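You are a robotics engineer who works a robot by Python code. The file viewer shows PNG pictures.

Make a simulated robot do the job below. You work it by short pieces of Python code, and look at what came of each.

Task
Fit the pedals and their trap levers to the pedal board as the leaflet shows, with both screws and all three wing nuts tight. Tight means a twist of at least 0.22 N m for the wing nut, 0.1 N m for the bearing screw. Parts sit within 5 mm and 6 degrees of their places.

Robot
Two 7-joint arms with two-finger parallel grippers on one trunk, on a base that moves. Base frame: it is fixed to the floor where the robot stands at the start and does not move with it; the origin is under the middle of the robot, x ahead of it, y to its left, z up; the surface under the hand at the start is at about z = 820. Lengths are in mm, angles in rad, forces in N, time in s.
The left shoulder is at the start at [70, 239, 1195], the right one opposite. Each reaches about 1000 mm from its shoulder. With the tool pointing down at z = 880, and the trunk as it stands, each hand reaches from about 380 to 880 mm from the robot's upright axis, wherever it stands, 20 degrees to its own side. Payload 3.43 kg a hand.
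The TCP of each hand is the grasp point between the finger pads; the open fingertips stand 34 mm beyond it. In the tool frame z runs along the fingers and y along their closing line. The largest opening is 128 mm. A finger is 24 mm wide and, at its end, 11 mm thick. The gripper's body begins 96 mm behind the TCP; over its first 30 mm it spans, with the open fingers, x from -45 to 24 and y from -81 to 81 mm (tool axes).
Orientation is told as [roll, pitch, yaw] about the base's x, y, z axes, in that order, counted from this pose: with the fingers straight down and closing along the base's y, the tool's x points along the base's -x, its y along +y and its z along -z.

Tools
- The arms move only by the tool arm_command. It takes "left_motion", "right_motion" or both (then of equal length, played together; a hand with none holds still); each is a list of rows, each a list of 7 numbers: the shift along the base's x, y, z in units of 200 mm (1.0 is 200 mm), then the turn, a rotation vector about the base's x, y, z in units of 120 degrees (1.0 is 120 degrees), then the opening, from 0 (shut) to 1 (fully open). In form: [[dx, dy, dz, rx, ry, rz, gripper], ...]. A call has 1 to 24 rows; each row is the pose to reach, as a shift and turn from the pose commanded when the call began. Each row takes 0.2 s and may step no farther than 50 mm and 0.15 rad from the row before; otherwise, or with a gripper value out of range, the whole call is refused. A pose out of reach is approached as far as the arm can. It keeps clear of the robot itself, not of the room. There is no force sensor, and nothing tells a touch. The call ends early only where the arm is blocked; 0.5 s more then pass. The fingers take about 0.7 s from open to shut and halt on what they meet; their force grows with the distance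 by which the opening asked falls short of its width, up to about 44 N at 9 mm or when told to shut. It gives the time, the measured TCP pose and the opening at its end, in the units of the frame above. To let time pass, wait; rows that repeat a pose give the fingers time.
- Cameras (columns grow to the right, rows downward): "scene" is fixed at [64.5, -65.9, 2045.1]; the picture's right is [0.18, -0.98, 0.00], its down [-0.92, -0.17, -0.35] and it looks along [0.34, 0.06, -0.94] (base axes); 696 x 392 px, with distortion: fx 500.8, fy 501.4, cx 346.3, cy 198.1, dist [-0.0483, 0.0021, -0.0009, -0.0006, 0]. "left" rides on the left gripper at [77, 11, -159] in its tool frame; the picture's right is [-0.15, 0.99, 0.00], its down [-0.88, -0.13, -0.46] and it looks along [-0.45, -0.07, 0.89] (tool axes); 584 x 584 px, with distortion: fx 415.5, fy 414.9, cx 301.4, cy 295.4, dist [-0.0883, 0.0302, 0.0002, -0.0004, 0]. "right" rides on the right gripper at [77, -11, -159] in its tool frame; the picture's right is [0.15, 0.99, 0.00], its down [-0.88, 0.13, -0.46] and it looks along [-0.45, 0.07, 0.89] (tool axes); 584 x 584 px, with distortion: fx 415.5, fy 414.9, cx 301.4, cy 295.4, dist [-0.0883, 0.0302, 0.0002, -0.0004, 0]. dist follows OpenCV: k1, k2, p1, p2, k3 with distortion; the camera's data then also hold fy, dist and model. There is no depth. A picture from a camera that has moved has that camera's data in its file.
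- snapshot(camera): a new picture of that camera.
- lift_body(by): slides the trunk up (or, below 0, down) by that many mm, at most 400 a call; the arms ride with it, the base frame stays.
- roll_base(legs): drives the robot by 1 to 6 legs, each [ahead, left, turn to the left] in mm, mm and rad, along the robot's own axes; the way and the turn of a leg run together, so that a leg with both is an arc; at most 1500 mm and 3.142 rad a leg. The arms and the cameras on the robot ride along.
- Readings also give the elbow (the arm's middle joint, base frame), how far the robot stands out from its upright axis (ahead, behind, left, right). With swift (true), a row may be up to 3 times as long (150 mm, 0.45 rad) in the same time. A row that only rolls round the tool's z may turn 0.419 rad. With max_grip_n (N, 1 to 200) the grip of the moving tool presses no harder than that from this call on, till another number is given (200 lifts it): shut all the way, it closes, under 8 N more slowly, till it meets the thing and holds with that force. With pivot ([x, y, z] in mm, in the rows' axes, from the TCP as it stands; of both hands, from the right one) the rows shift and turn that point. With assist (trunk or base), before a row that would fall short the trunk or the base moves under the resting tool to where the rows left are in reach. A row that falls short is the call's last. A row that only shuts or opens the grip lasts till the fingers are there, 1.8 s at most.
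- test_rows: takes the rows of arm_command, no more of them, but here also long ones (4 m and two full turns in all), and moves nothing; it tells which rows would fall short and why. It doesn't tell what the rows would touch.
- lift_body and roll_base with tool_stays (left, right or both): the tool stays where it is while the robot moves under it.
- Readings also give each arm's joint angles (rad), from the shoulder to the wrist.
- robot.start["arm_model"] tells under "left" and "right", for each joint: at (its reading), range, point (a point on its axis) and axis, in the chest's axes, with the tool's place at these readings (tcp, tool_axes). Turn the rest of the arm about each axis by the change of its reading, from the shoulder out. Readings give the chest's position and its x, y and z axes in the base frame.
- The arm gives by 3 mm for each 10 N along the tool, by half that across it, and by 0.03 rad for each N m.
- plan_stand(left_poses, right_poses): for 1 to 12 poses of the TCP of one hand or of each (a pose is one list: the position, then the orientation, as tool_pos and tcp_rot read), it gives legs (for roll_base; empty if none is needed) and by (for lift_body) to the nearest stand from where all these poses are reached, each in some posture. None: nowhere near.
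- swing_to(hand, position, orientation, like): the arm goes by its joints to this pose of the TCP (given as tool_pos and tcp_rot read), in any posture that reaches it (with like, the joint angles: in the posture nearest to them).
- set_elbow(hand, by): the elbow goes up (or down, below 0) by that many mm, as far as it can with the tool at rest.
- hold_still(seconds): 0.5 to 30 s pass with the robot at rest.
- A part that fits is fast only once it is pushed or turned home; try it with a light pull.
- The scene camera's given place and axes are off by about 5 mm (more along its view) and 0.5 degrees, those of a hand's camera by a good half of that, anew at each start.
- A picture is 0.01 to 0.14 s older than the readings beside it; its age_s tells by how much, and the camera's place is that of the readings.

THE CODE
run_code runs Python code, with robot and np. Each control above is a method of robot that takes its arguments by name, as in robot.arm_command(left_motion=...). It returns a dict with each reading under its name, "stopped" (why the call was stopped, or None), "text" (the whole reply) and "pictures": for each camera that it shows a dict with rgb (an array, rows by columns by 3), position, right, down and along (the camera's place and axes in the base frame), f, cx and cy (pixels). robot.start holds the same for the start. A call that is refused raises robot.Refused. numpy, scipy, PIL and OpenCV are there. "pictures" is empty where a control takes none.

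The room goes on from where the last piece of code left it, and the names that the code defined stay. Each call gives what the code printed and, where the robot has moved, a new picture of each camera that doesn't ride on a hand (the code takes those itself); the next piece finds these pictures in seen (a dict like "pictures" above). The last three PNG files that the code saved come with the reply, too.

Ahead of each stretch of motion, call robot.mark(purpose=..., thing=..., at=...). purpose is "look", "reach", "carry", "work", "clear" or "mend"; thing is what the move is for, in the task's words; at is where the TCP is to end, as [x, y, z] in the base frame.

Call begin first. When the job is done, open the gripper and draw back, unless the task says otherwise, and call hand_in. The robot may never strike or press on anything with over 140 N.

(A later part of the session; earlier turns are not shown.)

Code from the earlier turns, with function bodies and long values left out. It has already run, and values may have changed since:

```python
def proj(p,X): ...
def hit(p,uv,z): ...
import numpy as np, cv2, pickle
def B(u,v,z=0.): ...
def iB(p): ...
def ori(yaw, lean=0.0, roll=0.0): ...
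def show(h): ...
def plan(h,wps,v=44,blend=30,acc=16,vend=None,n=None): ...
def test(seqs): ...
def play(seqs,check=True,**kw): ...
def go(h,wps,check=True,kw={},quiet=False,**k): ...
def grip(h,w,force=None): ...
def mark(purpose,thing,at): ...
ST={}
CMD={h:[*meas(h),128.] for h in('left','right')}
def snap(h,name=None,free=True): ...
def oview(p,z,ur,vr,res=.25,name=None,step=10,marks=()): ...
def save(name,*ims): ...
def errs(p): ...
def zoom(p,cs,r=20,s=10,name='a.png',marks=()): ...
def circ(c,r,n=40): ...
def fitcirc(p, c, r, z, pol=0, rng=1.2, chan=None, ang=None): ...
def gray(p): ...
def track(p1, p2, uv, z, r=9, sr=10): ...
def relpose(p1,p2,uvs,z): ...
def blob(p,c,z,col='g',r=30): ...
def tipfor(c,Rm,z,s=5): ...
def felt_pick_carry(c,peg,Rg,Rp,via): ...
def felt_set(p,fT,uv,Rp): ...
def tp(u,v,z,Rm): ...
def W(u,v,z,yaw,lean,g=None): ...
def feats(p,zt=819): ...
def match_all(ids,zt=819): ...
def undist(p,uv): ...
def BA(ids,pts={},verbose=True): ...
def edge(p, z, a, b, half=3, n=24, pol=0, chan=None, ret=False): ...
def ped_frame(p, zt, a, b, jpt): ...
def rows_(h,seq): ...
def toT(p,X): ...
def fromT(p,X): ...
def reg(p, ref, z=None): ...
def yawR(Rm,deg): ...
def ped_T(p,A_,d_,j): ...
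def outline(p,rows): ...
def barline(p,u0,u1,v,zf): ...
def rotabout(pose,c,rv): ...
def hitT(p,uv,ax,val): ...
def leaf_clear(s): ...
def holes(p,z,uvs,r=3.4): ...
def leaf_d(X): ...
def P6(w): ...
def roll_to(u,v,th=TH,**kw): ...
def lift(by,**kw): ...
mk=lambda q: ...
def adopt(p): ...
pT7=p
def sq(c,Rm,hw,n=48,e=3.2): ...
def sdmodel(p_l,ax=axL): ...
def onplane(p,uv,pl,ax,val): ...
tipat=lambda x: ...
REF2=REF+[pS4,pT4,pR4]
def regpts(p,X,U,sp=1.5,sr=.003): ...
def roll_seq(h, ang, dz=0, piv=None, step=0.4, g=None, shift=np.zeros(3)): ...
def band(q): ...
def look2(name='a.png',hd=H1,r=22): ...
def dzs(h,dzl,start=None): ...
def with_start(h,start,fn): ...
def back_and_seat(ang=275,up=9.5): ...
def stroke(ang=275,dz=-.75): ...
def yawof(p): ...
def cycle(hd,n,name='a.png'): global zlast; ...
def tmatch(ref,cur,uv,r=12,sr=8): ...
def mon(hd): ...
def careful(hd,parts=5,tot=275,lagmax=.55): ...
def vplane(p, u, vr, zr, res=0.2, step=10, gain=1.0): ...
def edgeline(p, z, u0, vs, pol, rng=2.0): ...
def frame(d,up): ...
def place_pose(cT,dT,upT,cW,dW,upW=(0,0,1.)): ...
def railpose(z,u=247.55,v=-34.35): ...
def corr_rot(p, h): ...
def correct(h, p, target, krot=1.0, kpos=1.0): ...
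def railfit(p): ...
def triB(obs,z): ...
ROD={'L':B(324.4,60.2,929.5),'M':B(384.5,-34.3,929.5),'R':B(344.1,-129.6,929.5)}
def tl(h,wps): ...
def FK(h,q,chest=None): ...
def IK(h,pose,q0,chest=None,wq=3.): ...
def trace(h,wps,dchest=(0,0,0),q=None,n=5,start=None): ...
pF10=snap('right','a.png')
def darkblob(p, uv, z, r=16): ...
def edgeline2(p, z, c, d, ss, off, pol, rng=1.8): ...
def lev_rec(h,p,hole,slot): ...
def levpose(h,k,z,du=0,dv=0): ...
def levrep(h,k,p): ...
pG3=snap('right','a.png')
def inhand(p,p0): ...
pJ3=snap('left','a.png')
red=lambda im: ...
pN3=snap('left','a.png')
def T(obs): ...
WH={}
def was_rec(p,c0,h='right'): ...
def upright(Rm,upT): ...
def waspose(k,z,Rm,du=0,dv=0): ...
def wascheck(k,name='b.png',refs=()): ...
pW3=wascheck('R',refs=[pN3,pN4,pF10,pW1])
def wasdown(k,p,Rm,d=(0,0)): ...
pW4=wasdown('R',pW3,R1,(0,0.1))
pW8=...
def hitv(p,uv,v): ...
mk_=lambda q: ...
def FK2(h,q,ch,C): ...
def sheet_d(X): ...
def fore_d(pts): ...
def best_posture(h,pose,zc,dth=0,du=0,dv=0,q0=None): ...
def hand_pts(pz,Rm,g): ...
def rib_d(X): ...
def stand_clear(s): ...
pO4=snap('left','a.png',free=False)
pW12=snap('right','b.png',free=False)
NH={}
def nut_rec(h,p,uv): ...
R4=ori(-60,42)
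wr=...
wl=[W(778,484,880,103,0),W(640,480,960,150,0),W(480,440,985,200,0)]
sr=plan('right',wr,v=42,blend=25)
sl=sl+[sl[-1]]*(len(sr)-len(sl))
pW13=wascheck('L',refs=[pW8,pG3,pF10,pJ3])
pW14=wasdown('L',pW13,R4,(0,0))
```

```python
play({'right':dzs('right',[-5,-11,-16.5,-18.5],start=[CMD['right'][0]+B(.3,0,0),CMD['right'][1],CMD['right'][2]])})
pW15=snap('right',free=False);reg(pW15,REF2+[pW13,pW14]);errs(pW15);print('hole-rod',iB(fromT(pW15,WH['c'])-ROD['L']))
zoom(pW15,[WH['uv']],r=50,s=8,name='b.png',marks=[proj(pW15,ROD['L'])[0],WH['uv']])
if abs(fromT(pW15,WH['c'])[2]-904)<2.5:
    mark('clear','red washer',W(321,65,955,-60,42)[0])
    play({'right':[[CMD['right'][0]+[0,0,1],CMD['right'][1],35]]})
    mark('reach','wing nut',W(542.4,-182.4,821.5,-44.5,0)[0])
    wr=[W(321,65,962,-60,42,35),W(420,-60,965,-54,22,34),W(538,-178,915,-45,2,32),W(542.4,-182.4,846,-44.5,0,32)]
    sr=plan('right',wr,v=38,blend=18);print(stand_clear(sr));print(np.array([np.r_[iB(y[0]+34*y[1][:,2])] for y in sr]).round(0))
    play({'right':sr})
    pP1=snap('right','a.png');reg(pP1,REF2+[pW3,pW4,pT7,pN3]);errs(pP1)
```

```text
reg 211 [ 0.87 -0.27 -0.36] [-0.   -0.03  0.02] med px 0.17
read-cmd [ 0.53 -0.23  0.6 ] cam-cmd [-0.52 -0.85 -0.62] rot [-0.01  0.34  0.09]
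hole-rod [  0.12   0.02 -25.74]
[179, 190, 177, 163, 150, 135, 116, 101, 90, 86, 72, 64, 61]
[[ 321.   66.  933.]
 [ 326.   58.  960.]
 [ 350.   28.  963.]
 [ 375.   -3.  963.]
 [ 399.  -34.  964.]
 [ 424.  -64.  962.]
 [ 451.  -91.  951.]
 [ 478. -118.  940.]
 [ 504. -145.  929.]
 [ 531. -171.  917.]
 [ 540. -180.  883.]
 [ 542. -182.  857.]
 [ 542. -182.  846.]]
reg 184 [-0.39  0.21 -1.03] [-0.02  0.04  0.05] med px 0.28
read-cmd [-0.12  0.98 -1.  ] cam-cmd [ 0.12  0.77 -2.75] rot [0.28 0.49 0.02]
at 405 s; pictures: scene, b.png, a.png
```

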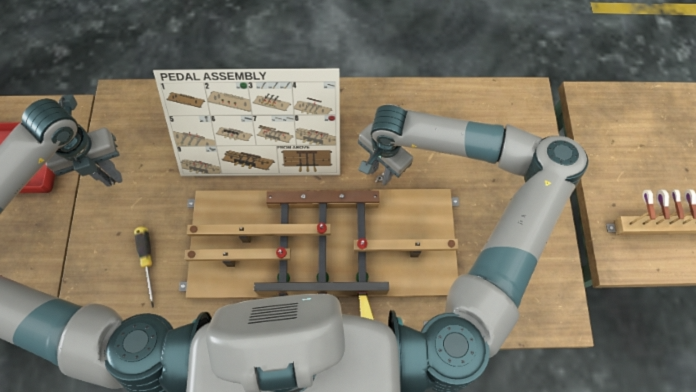

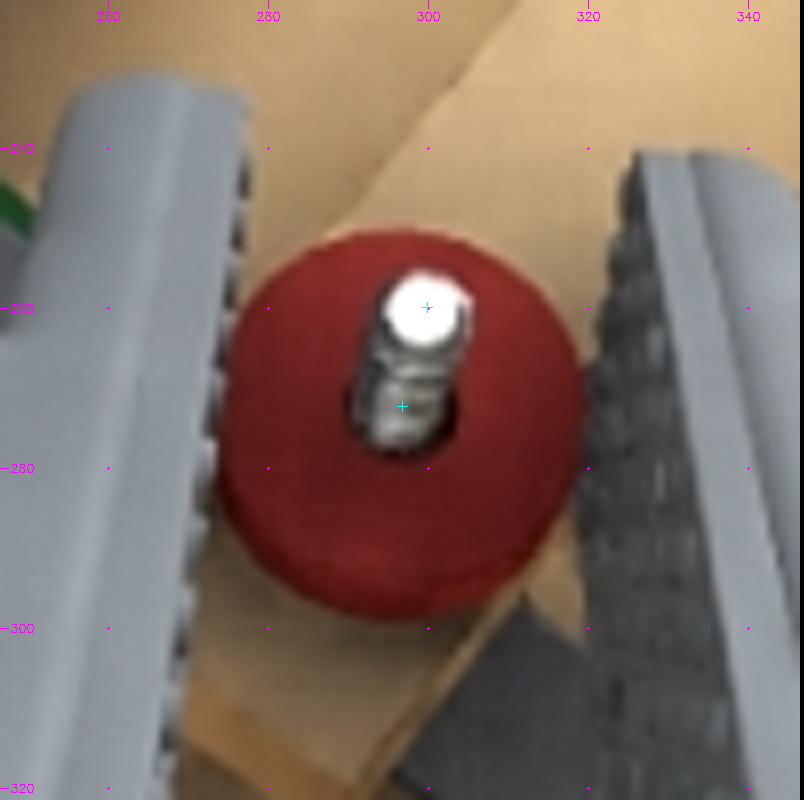

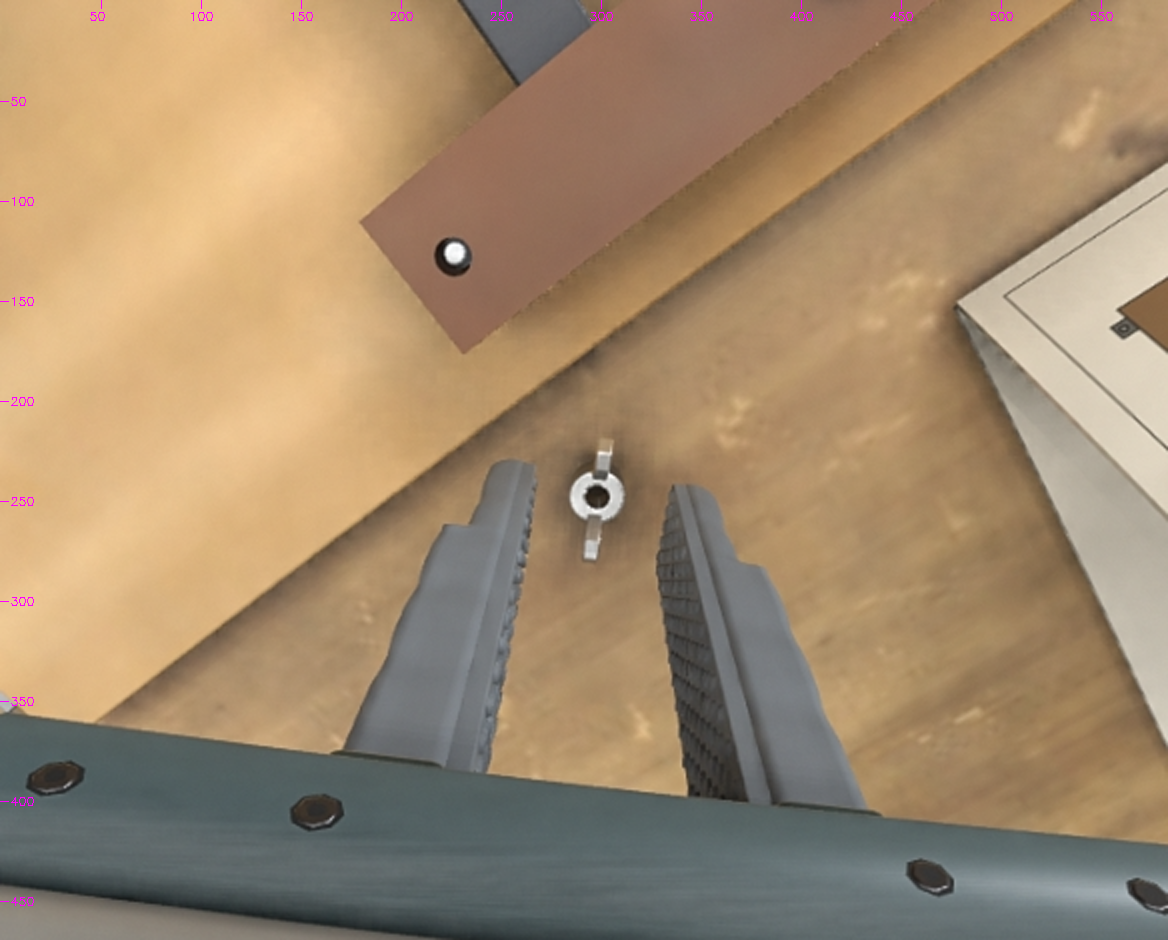

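```python
n1=fitcirc(pP1,hit(pP1,(298.5,248),826),3.3,826,pol=1,rng=1.2);print('nut1',iB(n1[0]),n1[1:],iB(fromT(pP1,[0,0,34])))
adopt(pP1);u_,v_=iB(n1[0])[:2]
go('right',[W(u_,v_,821.0,-44.5,0,26)],v=18)
grip('right',0)
pP2=snap('right','a.png',free=False);reg(pP2,REF2+[pP1]);errs(pP2);print(iB(fromT(pP2,[0,0,34])))
nut_rec('right',pP2,(298,264))
q=trace('right',[W(540,-180,900,-44,0),W(430,-60,965,20,0),W(324.4,60.2,955,85,0),W(324.4,60.2,935,85,0),W(324.4,60.2,917,85,0)])
```

```text
nut1 [ 542.62 -182.31  826.  ] (np.float64(3.3772235498164744), 0.070917907784851) [ 541.72 -181.44  843.72]
right tcp [568.8 -78.1 857.1] tipB [ 543.94 -182.69  823.1 ] err [ 1.7  -0.19  2.1 ] [0.1  0.56 0.01] w 25.6 q [ 1.37  0.69 -1.66  1.97 -1.79  1.44 -1.07] elb [509.9, -410.0, 1149.1] t 405.5
right tcp [568.8 -78.4 857.1] tipB [ 543.84 -182.94  823.1 ] err [ 1.7  -0.49  2.1 ] [0.16 0.65 0.01] w 13.5 q [ 1.37  0.69 -1.66  1.97 -1.79  1.44 -1.07] elb [509.9, -410.0, 1149.1] t 406.0
reg 174 [-0.26  1.   -0.62] [-0.01 -0.01  0.  ] med px 0.25
read-cmd [ 1.58 -0.8   2.1 ] cam-cmd [-0.43 -1.32  1.18] rot [0.22 0.66 0.05]
[ 542.54 -182.23  822.02]
nut [ 543.1  -182.33  826.  ] [3.41 0.07] [ 542.84 -182.45  826.  ] [7.11 0.08]
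[-0.54  0.35 40.01] [298.84 261.83]
   [ 540. -180.  900.] q [ 1.48  0.69 -1.6   2.01 -1.67  1.53 -1.05] err 0.0 elb [ 426. -498. 1188.]
   [430. -60. 965.] q [ 1.59  0.42 -1.54  2.24 -1.53  1.59 -1.67] err 0.0 elb [ 481. -394. 1228.]
   [324.  60. 955.] q [ 1.57  0.02 -1.55  2.26 -1.56  1.58 -2.39] err 0.0 elb [ 506. -225. 1220.]
   [324.  60. 935.] q [ 1.54  0.02 -1.59  2.26 -1.61  1.57 -2.39] err 0.0 elb [ 506. -225. 1206.]
   [324.  60. 917.] q [ 1.51  0.02 -1.63  2.25 -1.65  1.56 -2.39] err 0.0 elb [ 506. -225. 1193.]
at 406 s; pictures: scene, a.png
```

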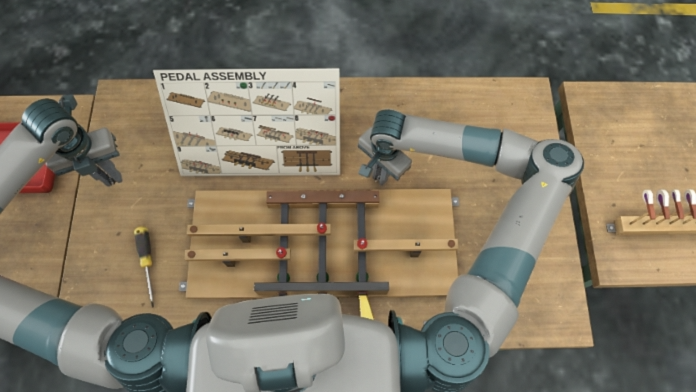

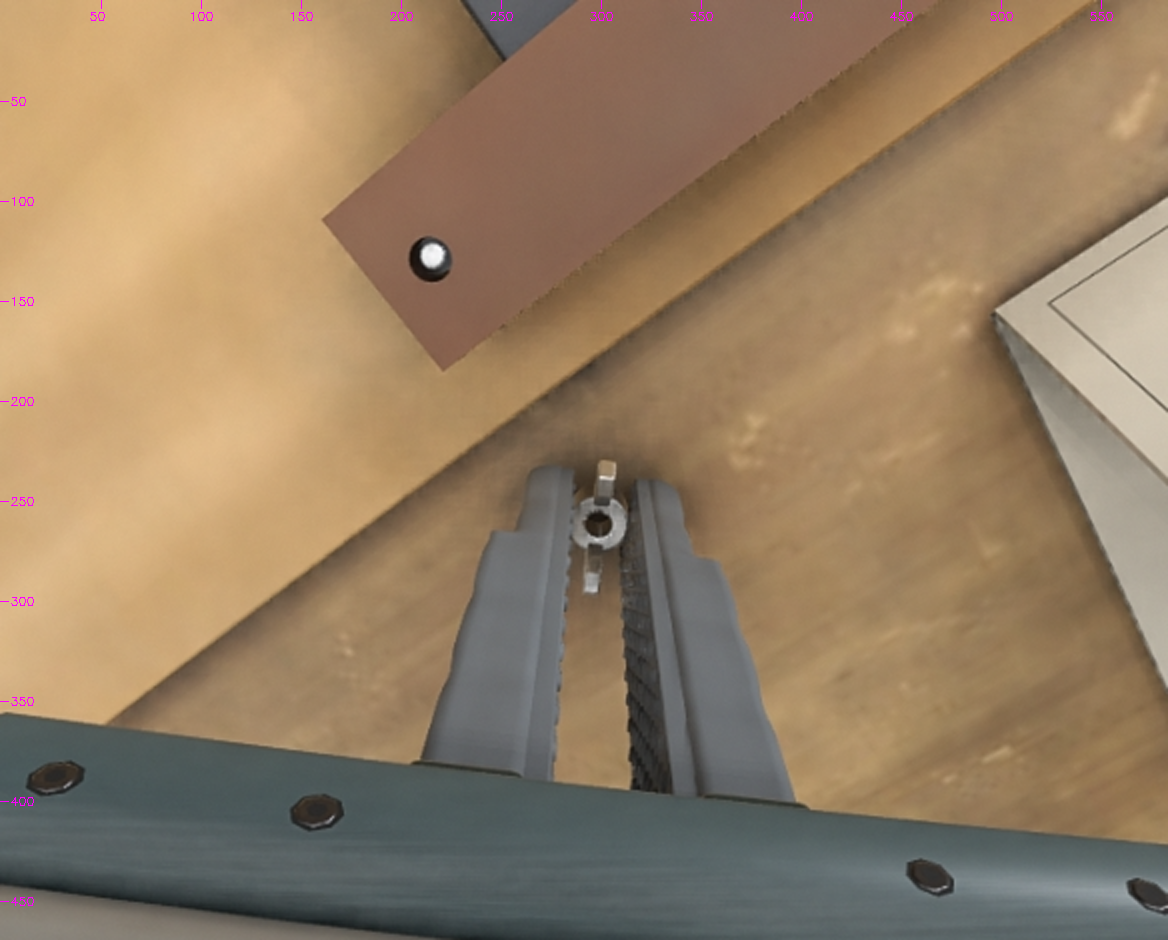

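```python
def nutpose(h,k,z,yaw,du=0,dv=0):
    Rm=ori(yaw,0);return [np.r_[ROD[k][:2],z]+B(du,dv,0)-Rm@NH[h]['c'],Rm,None]
NH['right']['c']=np.array([-0.45,0.25,40.0])
adopt(pP2)
wr=[W(542,-183,900,-40,0),W(450,-90,968,25,0),nutpose('right','L',960,95,10,-12),nutpose('right','L',933.5,112)]
sr=plan('right',wr,v=36,blend=20);print(len(sr),stand_clear(sr),test({'right':sr}))
print(np.array([np.r_[iB(y[0]+40*y[1][:,2])] for y in sr]).round(0))
mark('carry','wing nut',nutpose('right','L',929,112)[0])
play({'right':sr});show('right')
def nutcheck(h,k,refs=(),free=True,pic=True,r=34):
    p=snap(h,'a.png' if pic else None,free=free);reg(p,REF2+list(refs));errs(p);print('nut-rod',iB(fromT(p,NH[h]['c'])-ROD[k]),'yaw',round(yawof(p),2))
    if pic: zoom(p,[NH[h]['uv']],r=r,s=12,name='b.png',marks=[proj(p,ROD[k])[0],NH[h]['uv'],proj(p,fromT(p,NH[h]['c']))[0],proj(p,circ(ROD[k]-[0,0,18],12))])
    return p
pP3=nutcheck('right','L',[pW13,pW8,pG3,pF10,pJ3])
```

```text
28 [58, 67, 77, 75, 81, 93, 101, 107, 114, 123, 134, 141, 150, 158, 166, 175, 184, 193, 202, 211, 221, 231, 241, 249, 250, 248, 246, 245] every row is in reach
[[ 543. -182.  832.]
 [ 542. -183.  864.]
 [ 539. -180.  896.]
 [ 530. -171.  903.]
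 [ 521. -162.  909.]
 [ 512. -153.  916.]
 [ 504. -144.  922.]
 [ 495. -135.  929.]
 [ 486. -126.  935.]
 [ 477. -117.  942.]
 [ 468. -109.  948.]
 [ 460. -100.  955.]
 [ 451.  -90.  961.]
 [ 441.  -79.  962.]
 [ 430.  -67.  962.]
 [ 420.  -54.  961.]
 [ 410.  -42.  961.]
 [ 400.  -30.  961.]
 [ 389.  -18.  961.]
 [ 379.   -5.  961.]
 [ 369.    7.  961.]
 [ 359.   19.  960.]
 [ 348.   31.  960.]
 [ 338.   43.  960.]
 [ 332.   51.  954.]
 [ 329.   55.  944.]
 [ 326.   58.  937.]
 [ 325.   60.  934.]]
right tcp [308.3 120.  976.6] tipB [325.33  60.35 942.6 ] err [0.37 0.6  3.1 ] [-0.07 -0.11 -0.19] w 13.5 q [ 1.54  0.02 -1.57  2.27 -1.6   1.59 -2.84] elb [540.2, -125.5, 1207.2] t 412.7
reg 117 [ 0.34 -0.48  0.73] [-0.02 -0.01  0.05] med px 0.23
read-cmd [0.47 0.52 3.1 ] cam-cmd [ 0.31 -1.38  1.3 ] rot [-0.15 -0.13 -0.1 ]
nut-rod [ 0.69 -0.87  6.19] yaw 111.9
at 413 s; pictures: scene, a.png, b.png
```

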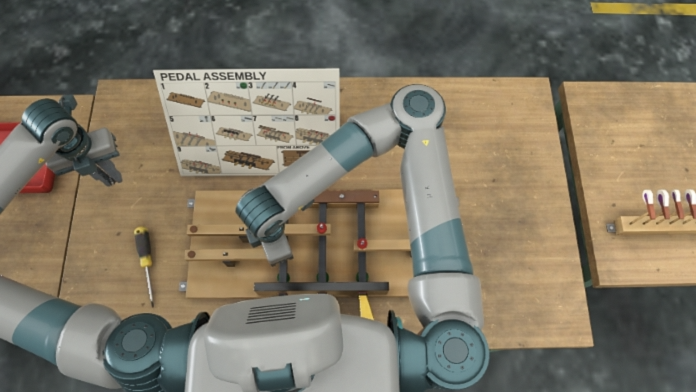

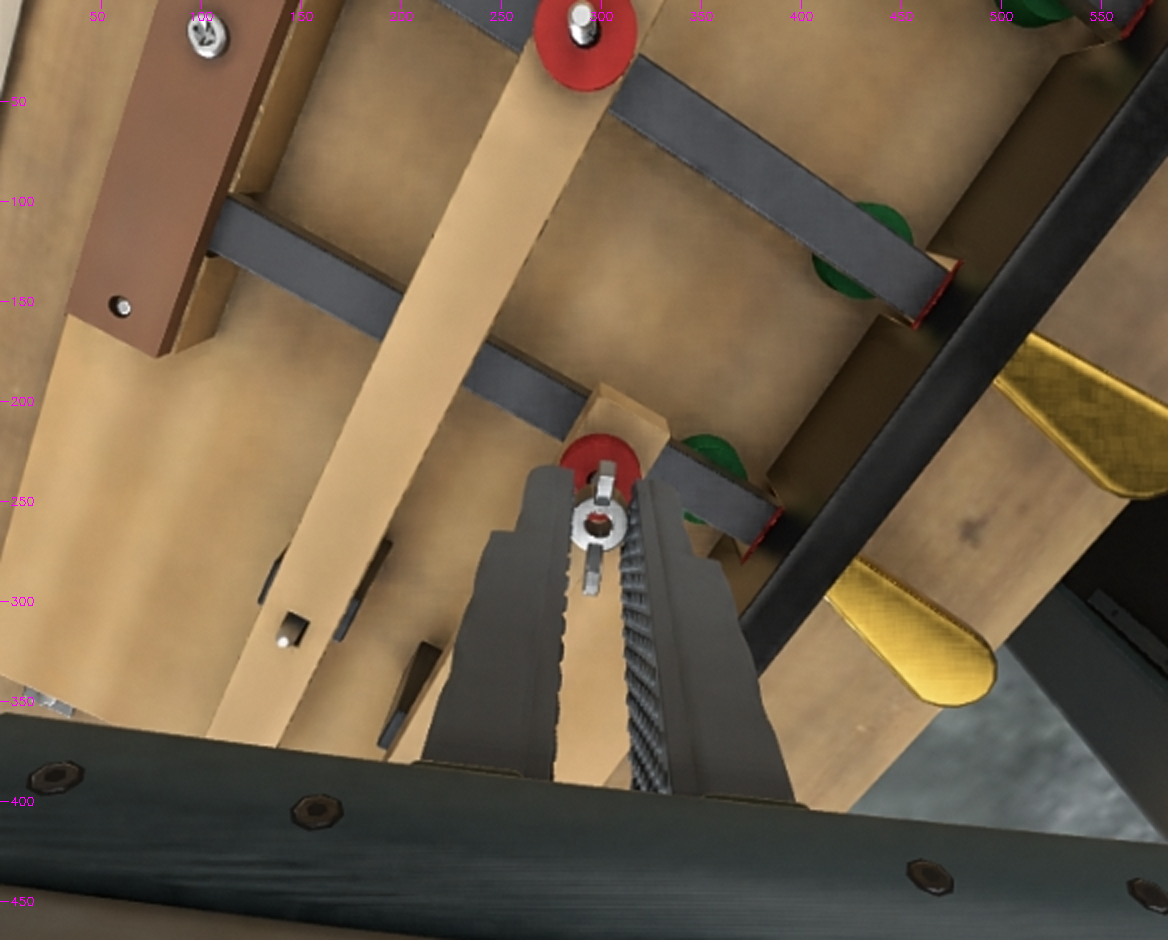

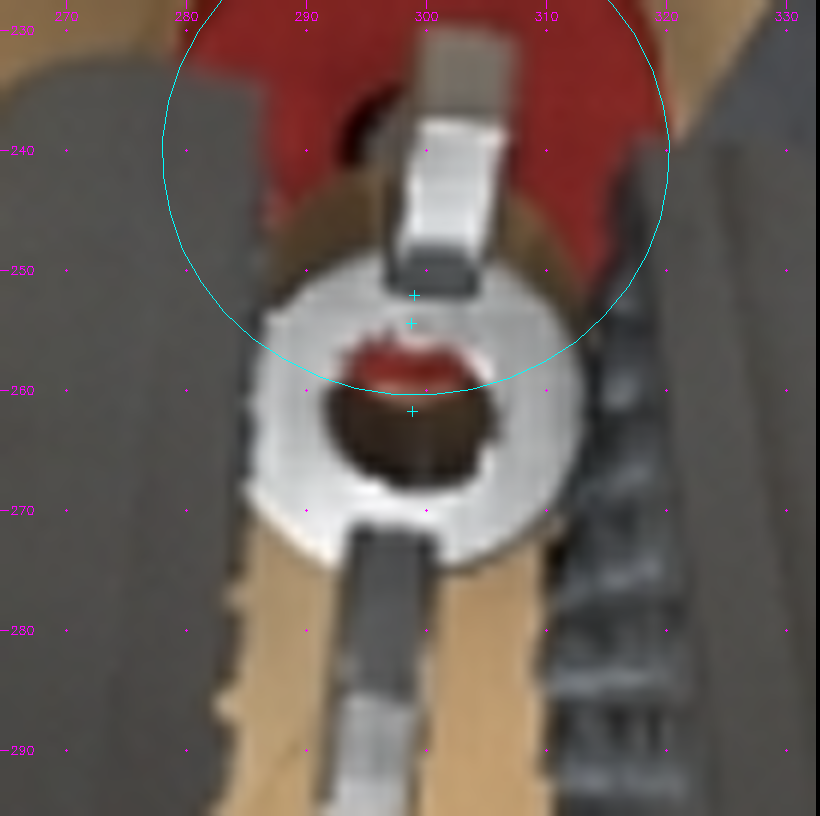

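```python
t=correct('right',pP3,nutpose('right','L',930.3,112),krot=0)
mark('work','wing nut',nutpose('right','L',912,112)[0])
play({'right':[t,t]})
pP4=nutcheck('right','L',[pP3,pW13,pW8,pG3,pF10,pJ3])
```

```text
reg 120 [-0.13 -0.7   0.56] [-0.01 -0.03  0.06] med px 0.24
read-cmd [ 0.08 -1.15  0.63] cam-cmd [-0.52 -0.76 -1.44] rot [-0.26 -0.16 -0.08]
nut-rod [-0.5  -1.03  0.36] yaw 111.92
at 413 s; pictures: scene, a.png, b.png
```

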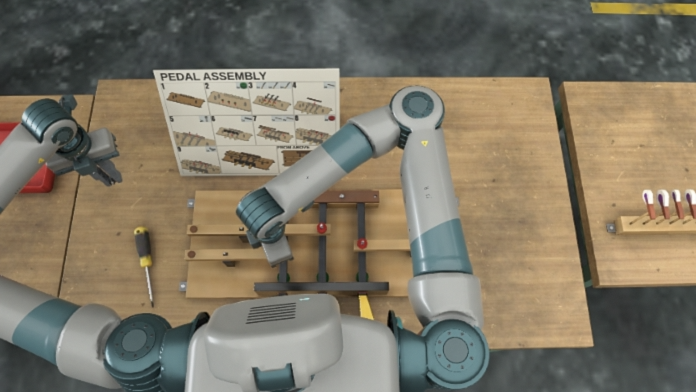

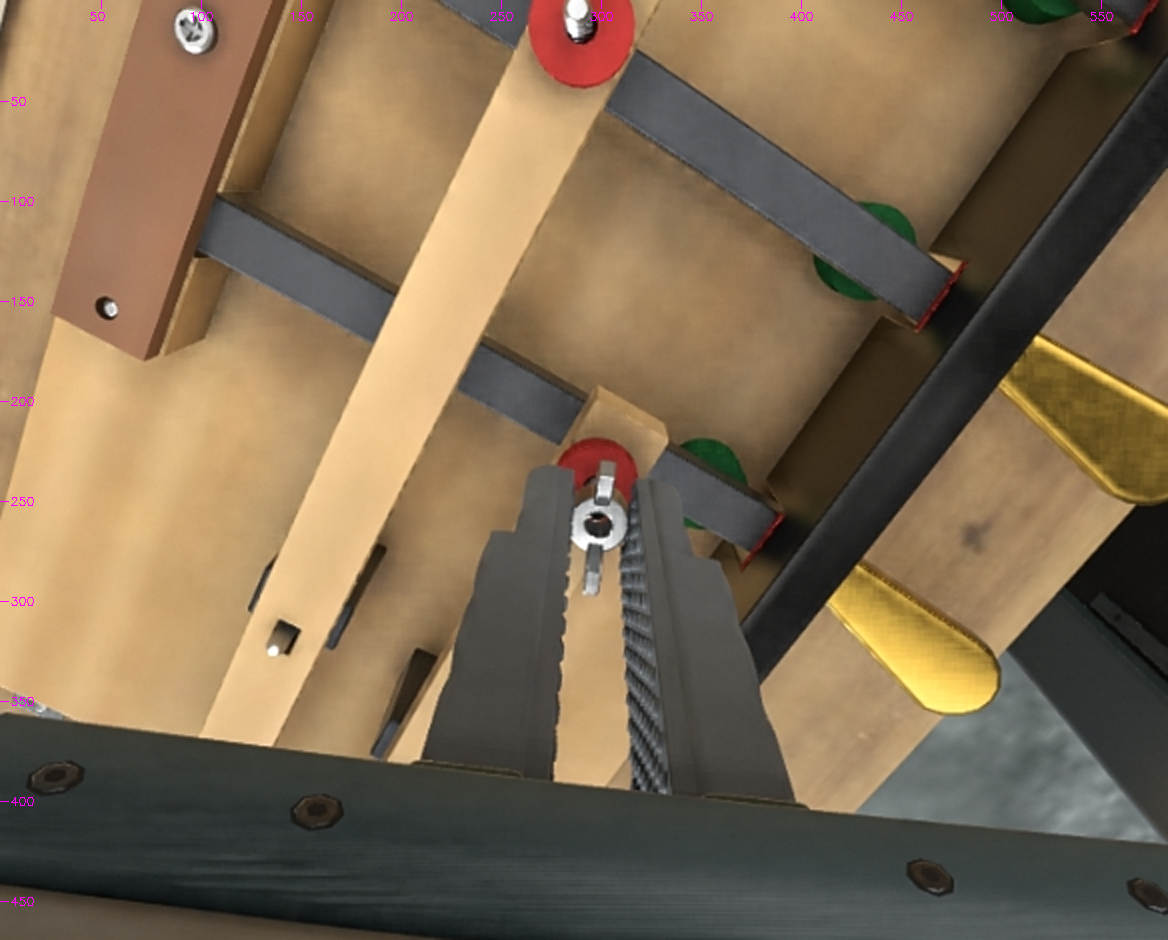

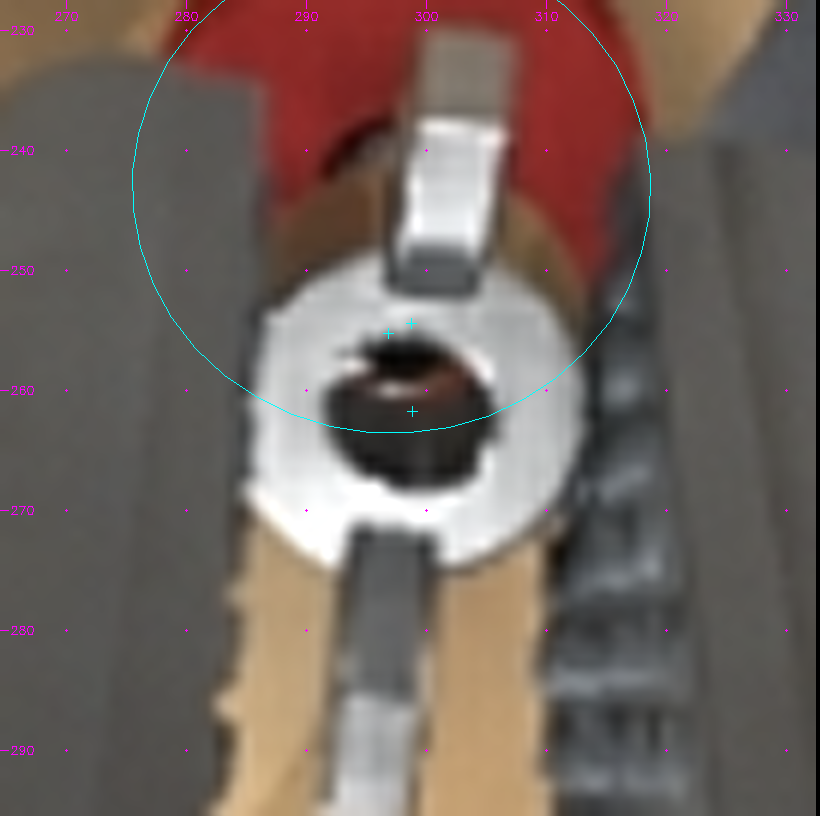

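```python
t=correct('right',pP4,nutpose('right','L',929.8,112),krot=0)
play({'right':[t]+dzs('right',[-1.5,-4],start=t)})
pP5=nutcheck('right','L',[pP3,pP4,pW13,pW8,pG3,pF10,pJ3],free=False);print(iB(pP5['tp']-CMD['right'][0]))
```

```text
reg 134 [-0.57 -1.76  0.11] [-0.02  0.    0.08] med px 0.23
read-cmd [0.5  0.1  0.56] cam-cmd [ 0.53  0.64 -0.75] rot [-0.17 -0.05 -0.14]
nut-rod [ 0.11 -0.81 -4.24] yaw 111.86
[-0.05 -1.39  0.02]
at 414 s; pictures: scene, a.png, b.png
```

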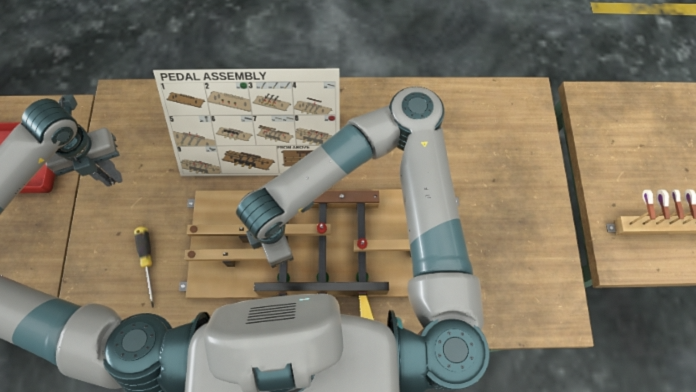

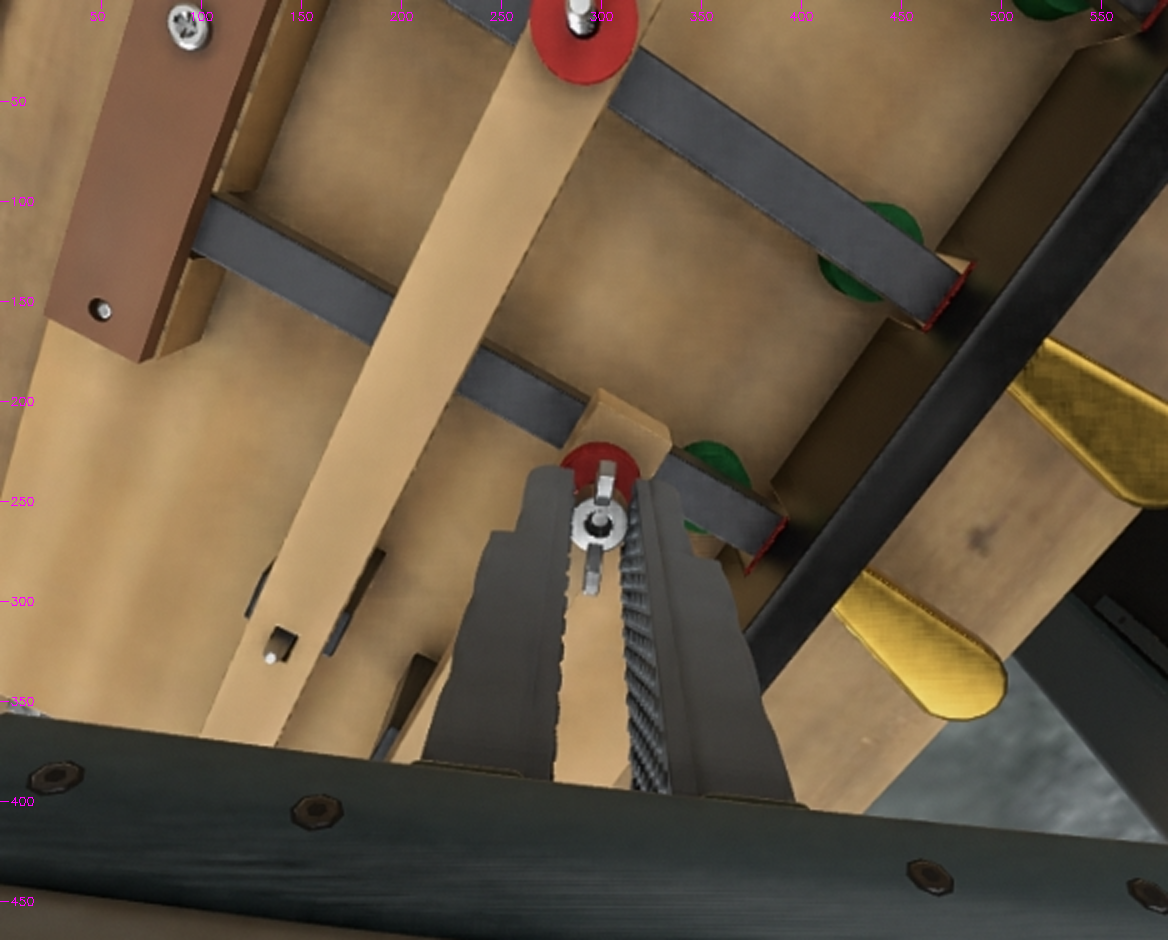

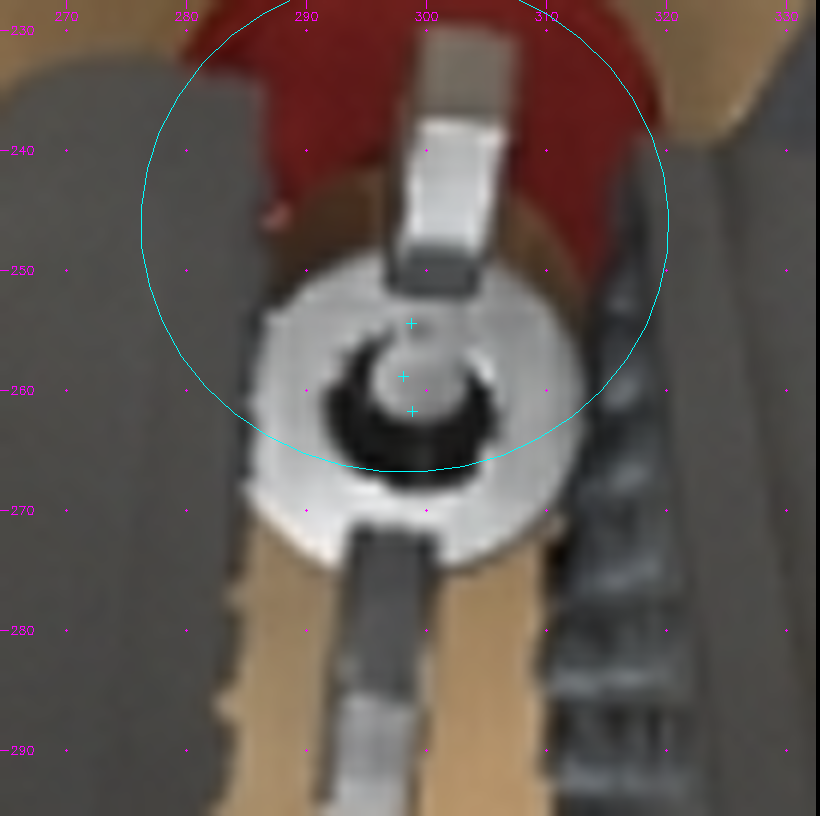

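```python
play({'right':dzs('right',[-2.5,-5])})
pP6=nutcheck('right','L',[pP3,pP4,pW13,pW8,pG3,pF10,pJ3],free=False);print(iB(pP6['tp']-CMD['right'][0]))
```

```text
reg 91 [-0.58 -1.67 -0.01] [-0.07 -0.03  0.13] med px 0.27
read-cmd [0.75 0.36 1.26] cam-cmd [-0.06  0.38 -0.55] rot [-0.11 -0.11 -0.1 ]
nut-rod [-0.04 -0.68 -8.92] yaw 111.9
[-0.24 -1.3   0.34]
at 415 s; pictures: scene, a.png, b.png
```

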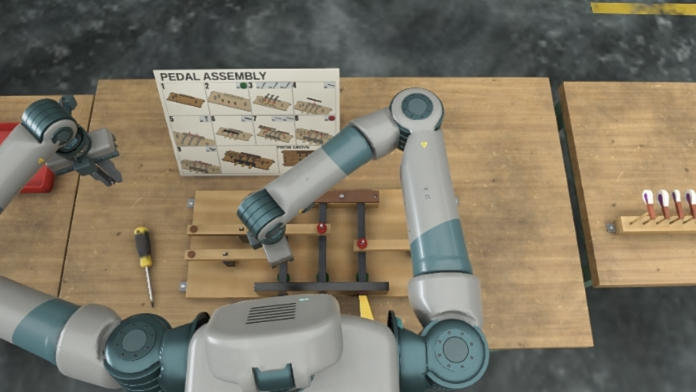

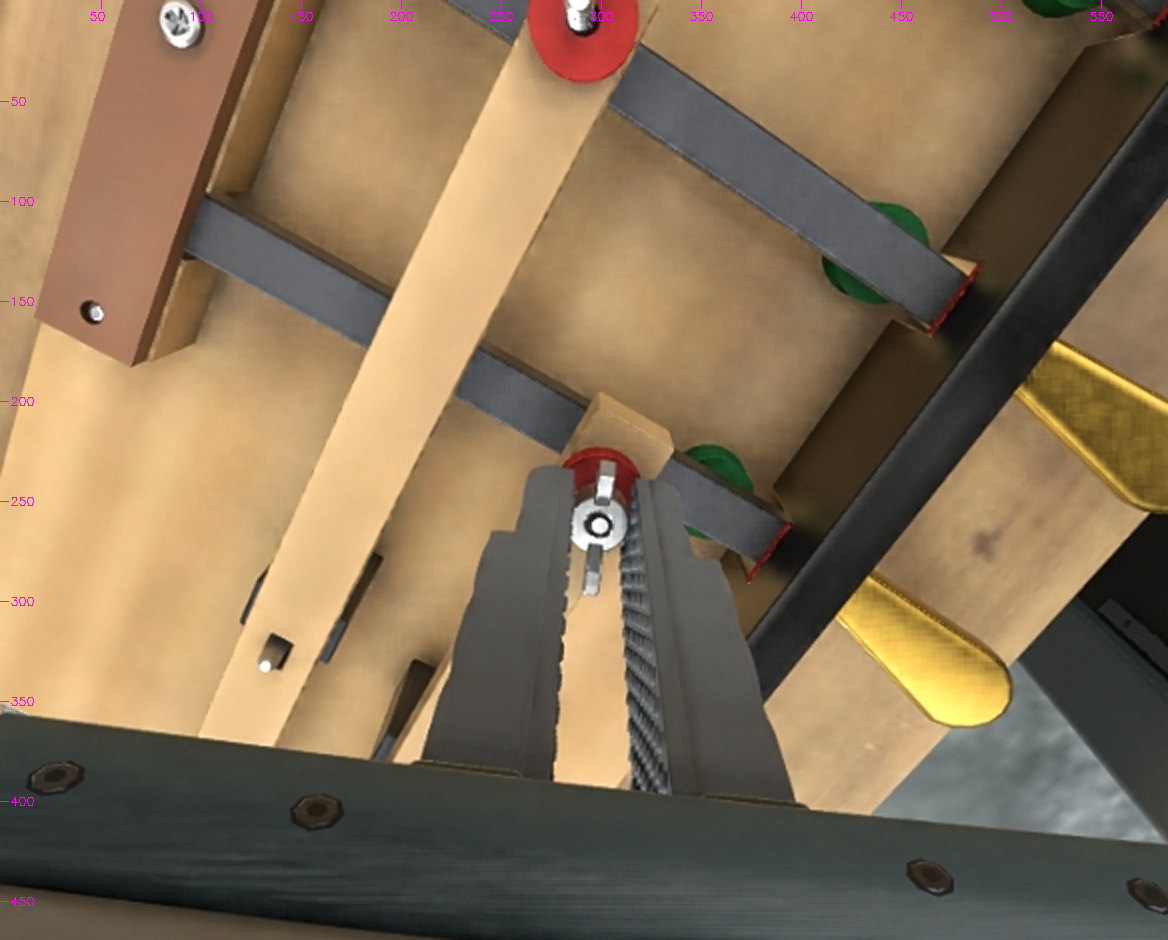

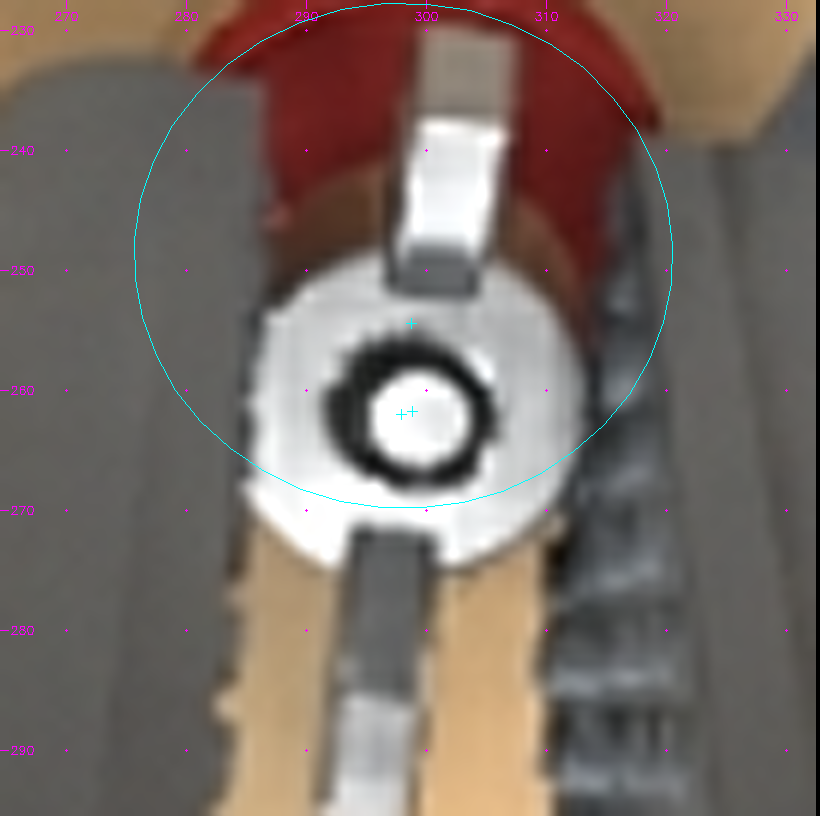

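```python
play({'right':dzs('right',[-2.5,-5])})
pP7=nutcheck('right','L',[pP3,pP4,pW13,pW8,pG3,pF10,pJ3],free=False);print(iB(pP7['tp']-CMD['right'][0]))
```

```text
reg 127 [-0.21 -0.9  -0.37] [-0.02 -0.02  0.18] med px 0.19
read-cmd [-0.53 -0.52  0.46] cam-cmd [-0.31  0.17  0.52] rot [-0.2  -0.14 -0.11]
nut-rod [ -0.41  -0.52 -14.14] yaw 111.89
[-0.64 -1.08  0.12]
at 416 s; pictures: scene, a.png, b.png
```

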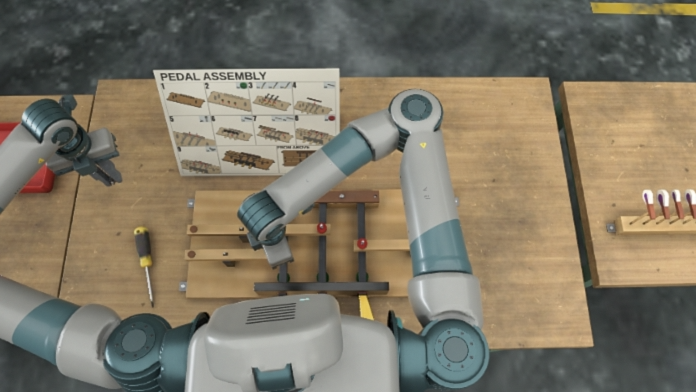

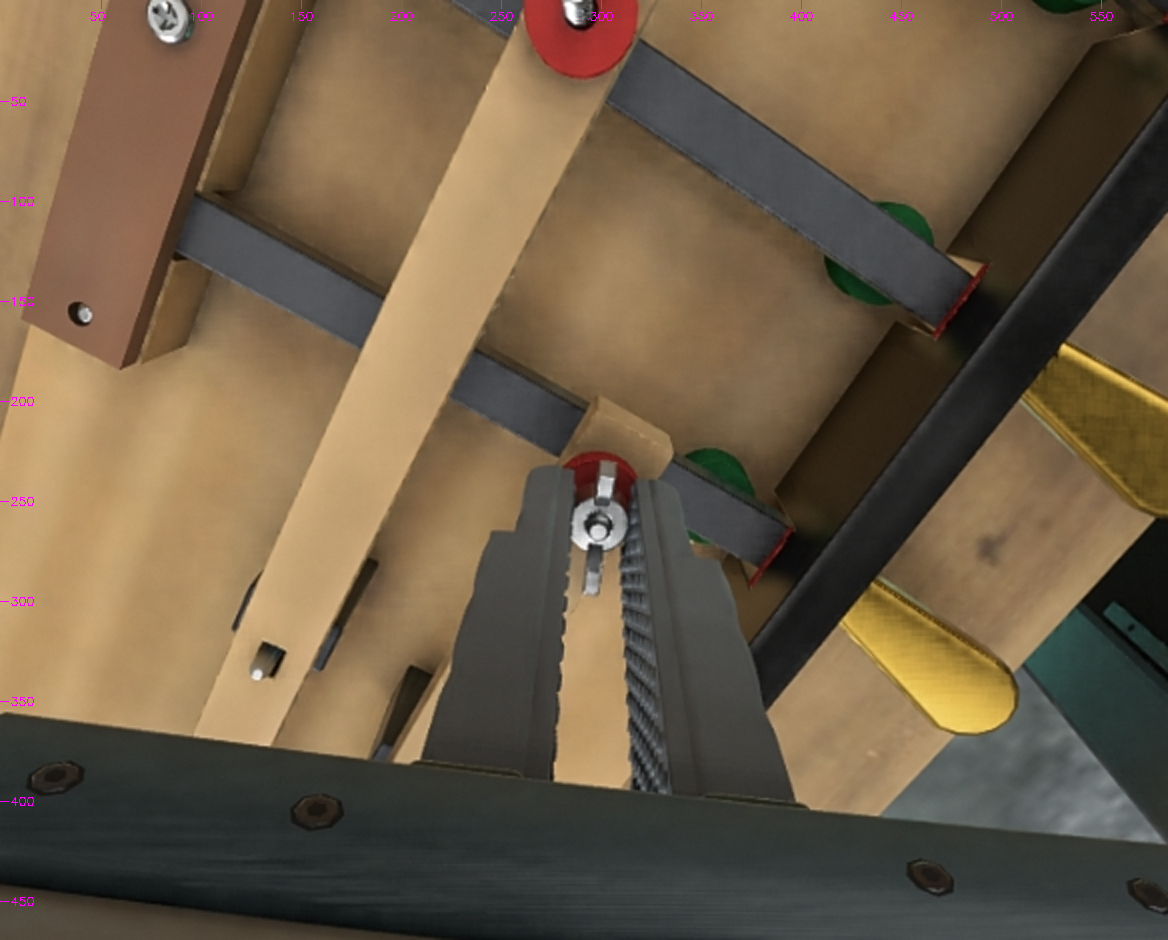

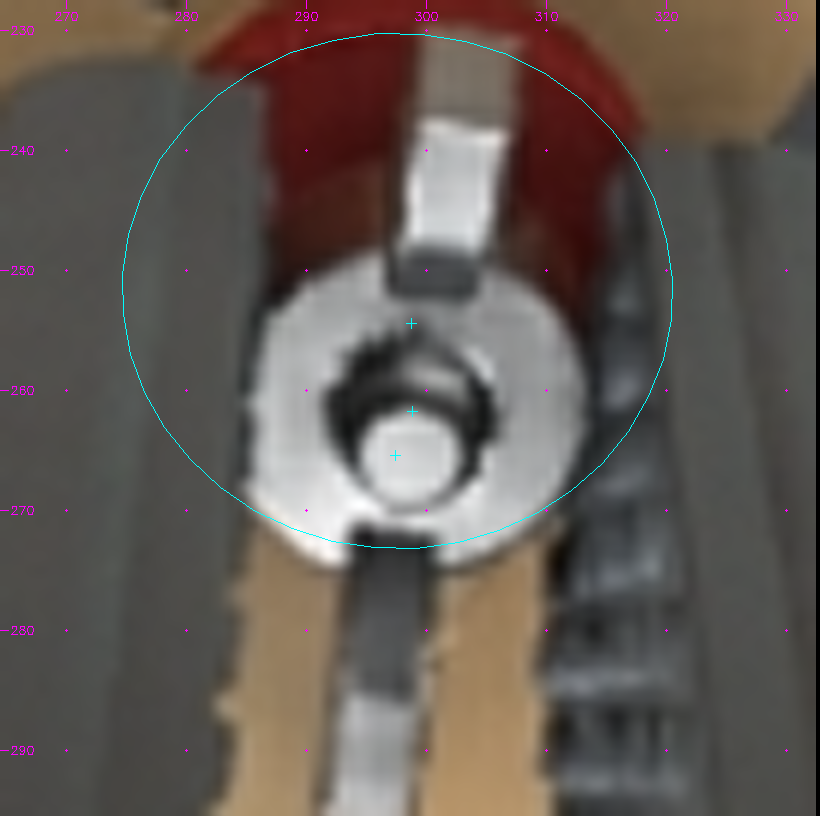

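```python
play({'right':dzs('right',[-2,-3.5])})
pP8=nutcheck('right','L',[pP3,pP4,pP7,pW13,pW8,pG3,pF10,pJ3],free=False);print(iB(pP8['tp']-CMD['right'][0]));show('right');print(ST["right joints allow a turn about the tool's z of"])
```

```text
reg 124 [-0.48 -0.84 -0.51] [-0.06 -0.05  0.12] med px 0.25
read-cmd [-0.63 -0.5   3.86] cam-cmd [-0.28  0.21  3.93] rot [-0.25 -0.15 -0.16]
nut-rod [ -0.7   -0.46 -14.38] yaw 111.84
[-0.94 -0.98  3.38]
right tcp [307.4 119.5 955.6] tipB [324.39  60.   921.6 ] err [-0.53 -0.61  3.86] [-0.08 -0.19 -0.31] w 13.5 q [ 1.51  0.02 -1.61  2.26 -1.65  1.58 -2.85] elb [539.4, -124.1, 1194.1] t 416.3
[5.934, -0.175]
at 416 s; pictures: scene, a.png, b.png
```

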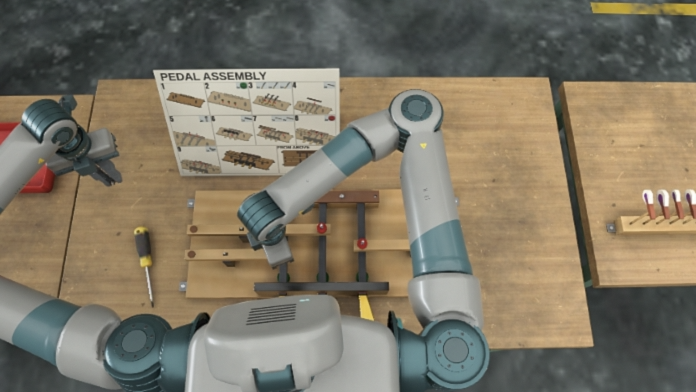

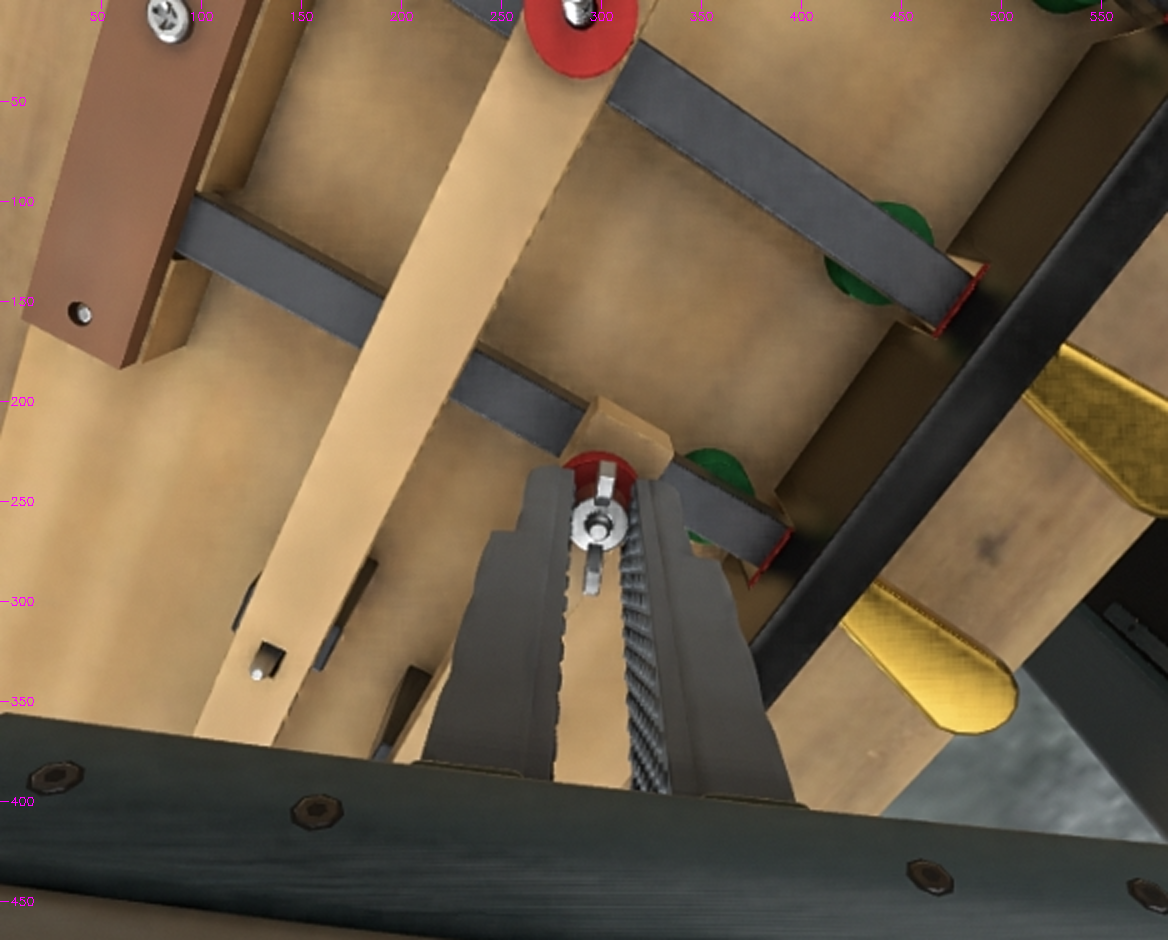

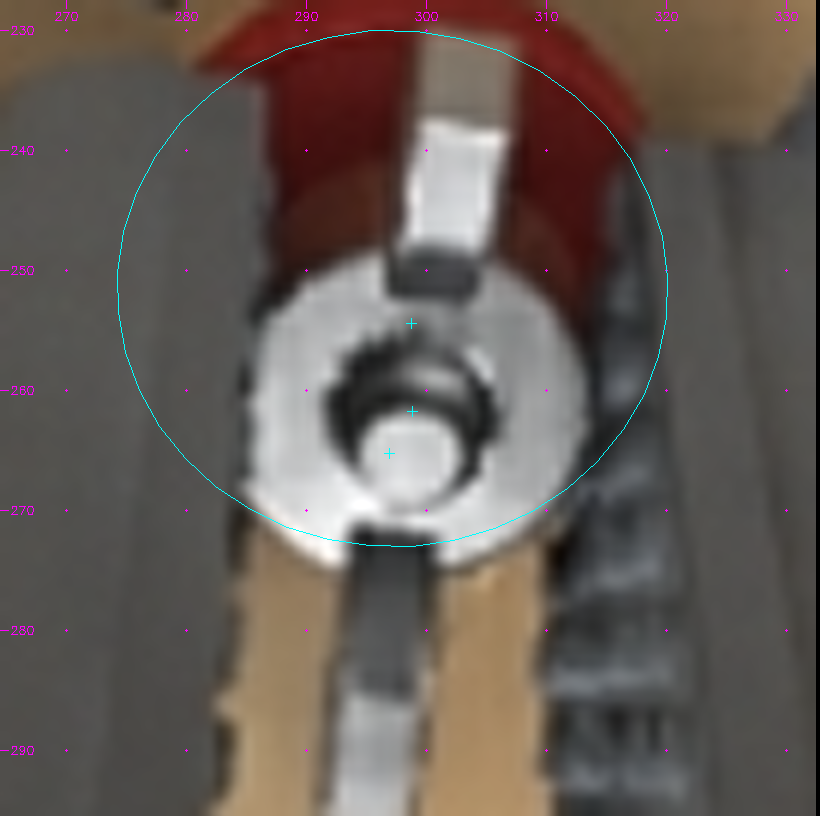

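```python
LOG=[]
def cyaw(h): return np.degrees(np.arctan2(*iB(-CMD[h][1][:,0])[[1,0]]))
def wrap(a): return (a+180)%360-180
NREF=[pP3,pP4,pP7,pW13,pW8,pW3,pG3,pF10,pJ3,pN3]
def nutmon(h,k,pic=False):
    p=snap(h,'a.png' if pic else None,free=False);reg(p,REF2+NREF);c=iB(fromT(p,NH[h]['c'])-ROD[k]);lag=wrap(yawof(p)-cyaw(h))
    rl=wrap(np.degrees(np.arctan2(*iB(-p['raw'][1][:,0])[[1,0]]))-cyaw(h))
    print('nut-rod',c.round(2),'dev',iB(p['tp']-CMD[h][0]).round(2),'cmd yaw',round(cyaw(h),1),'lag',round(lag,2),'read lag',round(rl,2),'w',ST[h+'_grip_width'],'j7',ST[h+'_joint angles'][6]);LOG.append(p);return p
def turn(h,ang,dz=0,shift=np.zeros(3)):
    c=NH[h]['c'];s=roll_seq(h,-ang,dz,np.array([c[0],c[1],0]),shift=shift);play({h:s});return len(s)
print(turn('right',165,0.3))
p=nutmon('right','L',True);zoom(p,[NH['right']['uv']],r=34,s=12,name='b.png',marks=[proj(p,ROD['L'])[0],NH['right']['uv']])
```

```text
9
reg 172 [-0.44  0.72 -0.2 ] [ 0.03 -0.    0.04] med px 0.28
nut-rod [ -0.43   0.18 -14.61] dev [-0.57 -0.4   2.85] cmd yaw -53.0 lag 0.01 read lag 0.02 w 13.5 j7 0.026
at 419 s; pictures: scene, a.png, b.png
```

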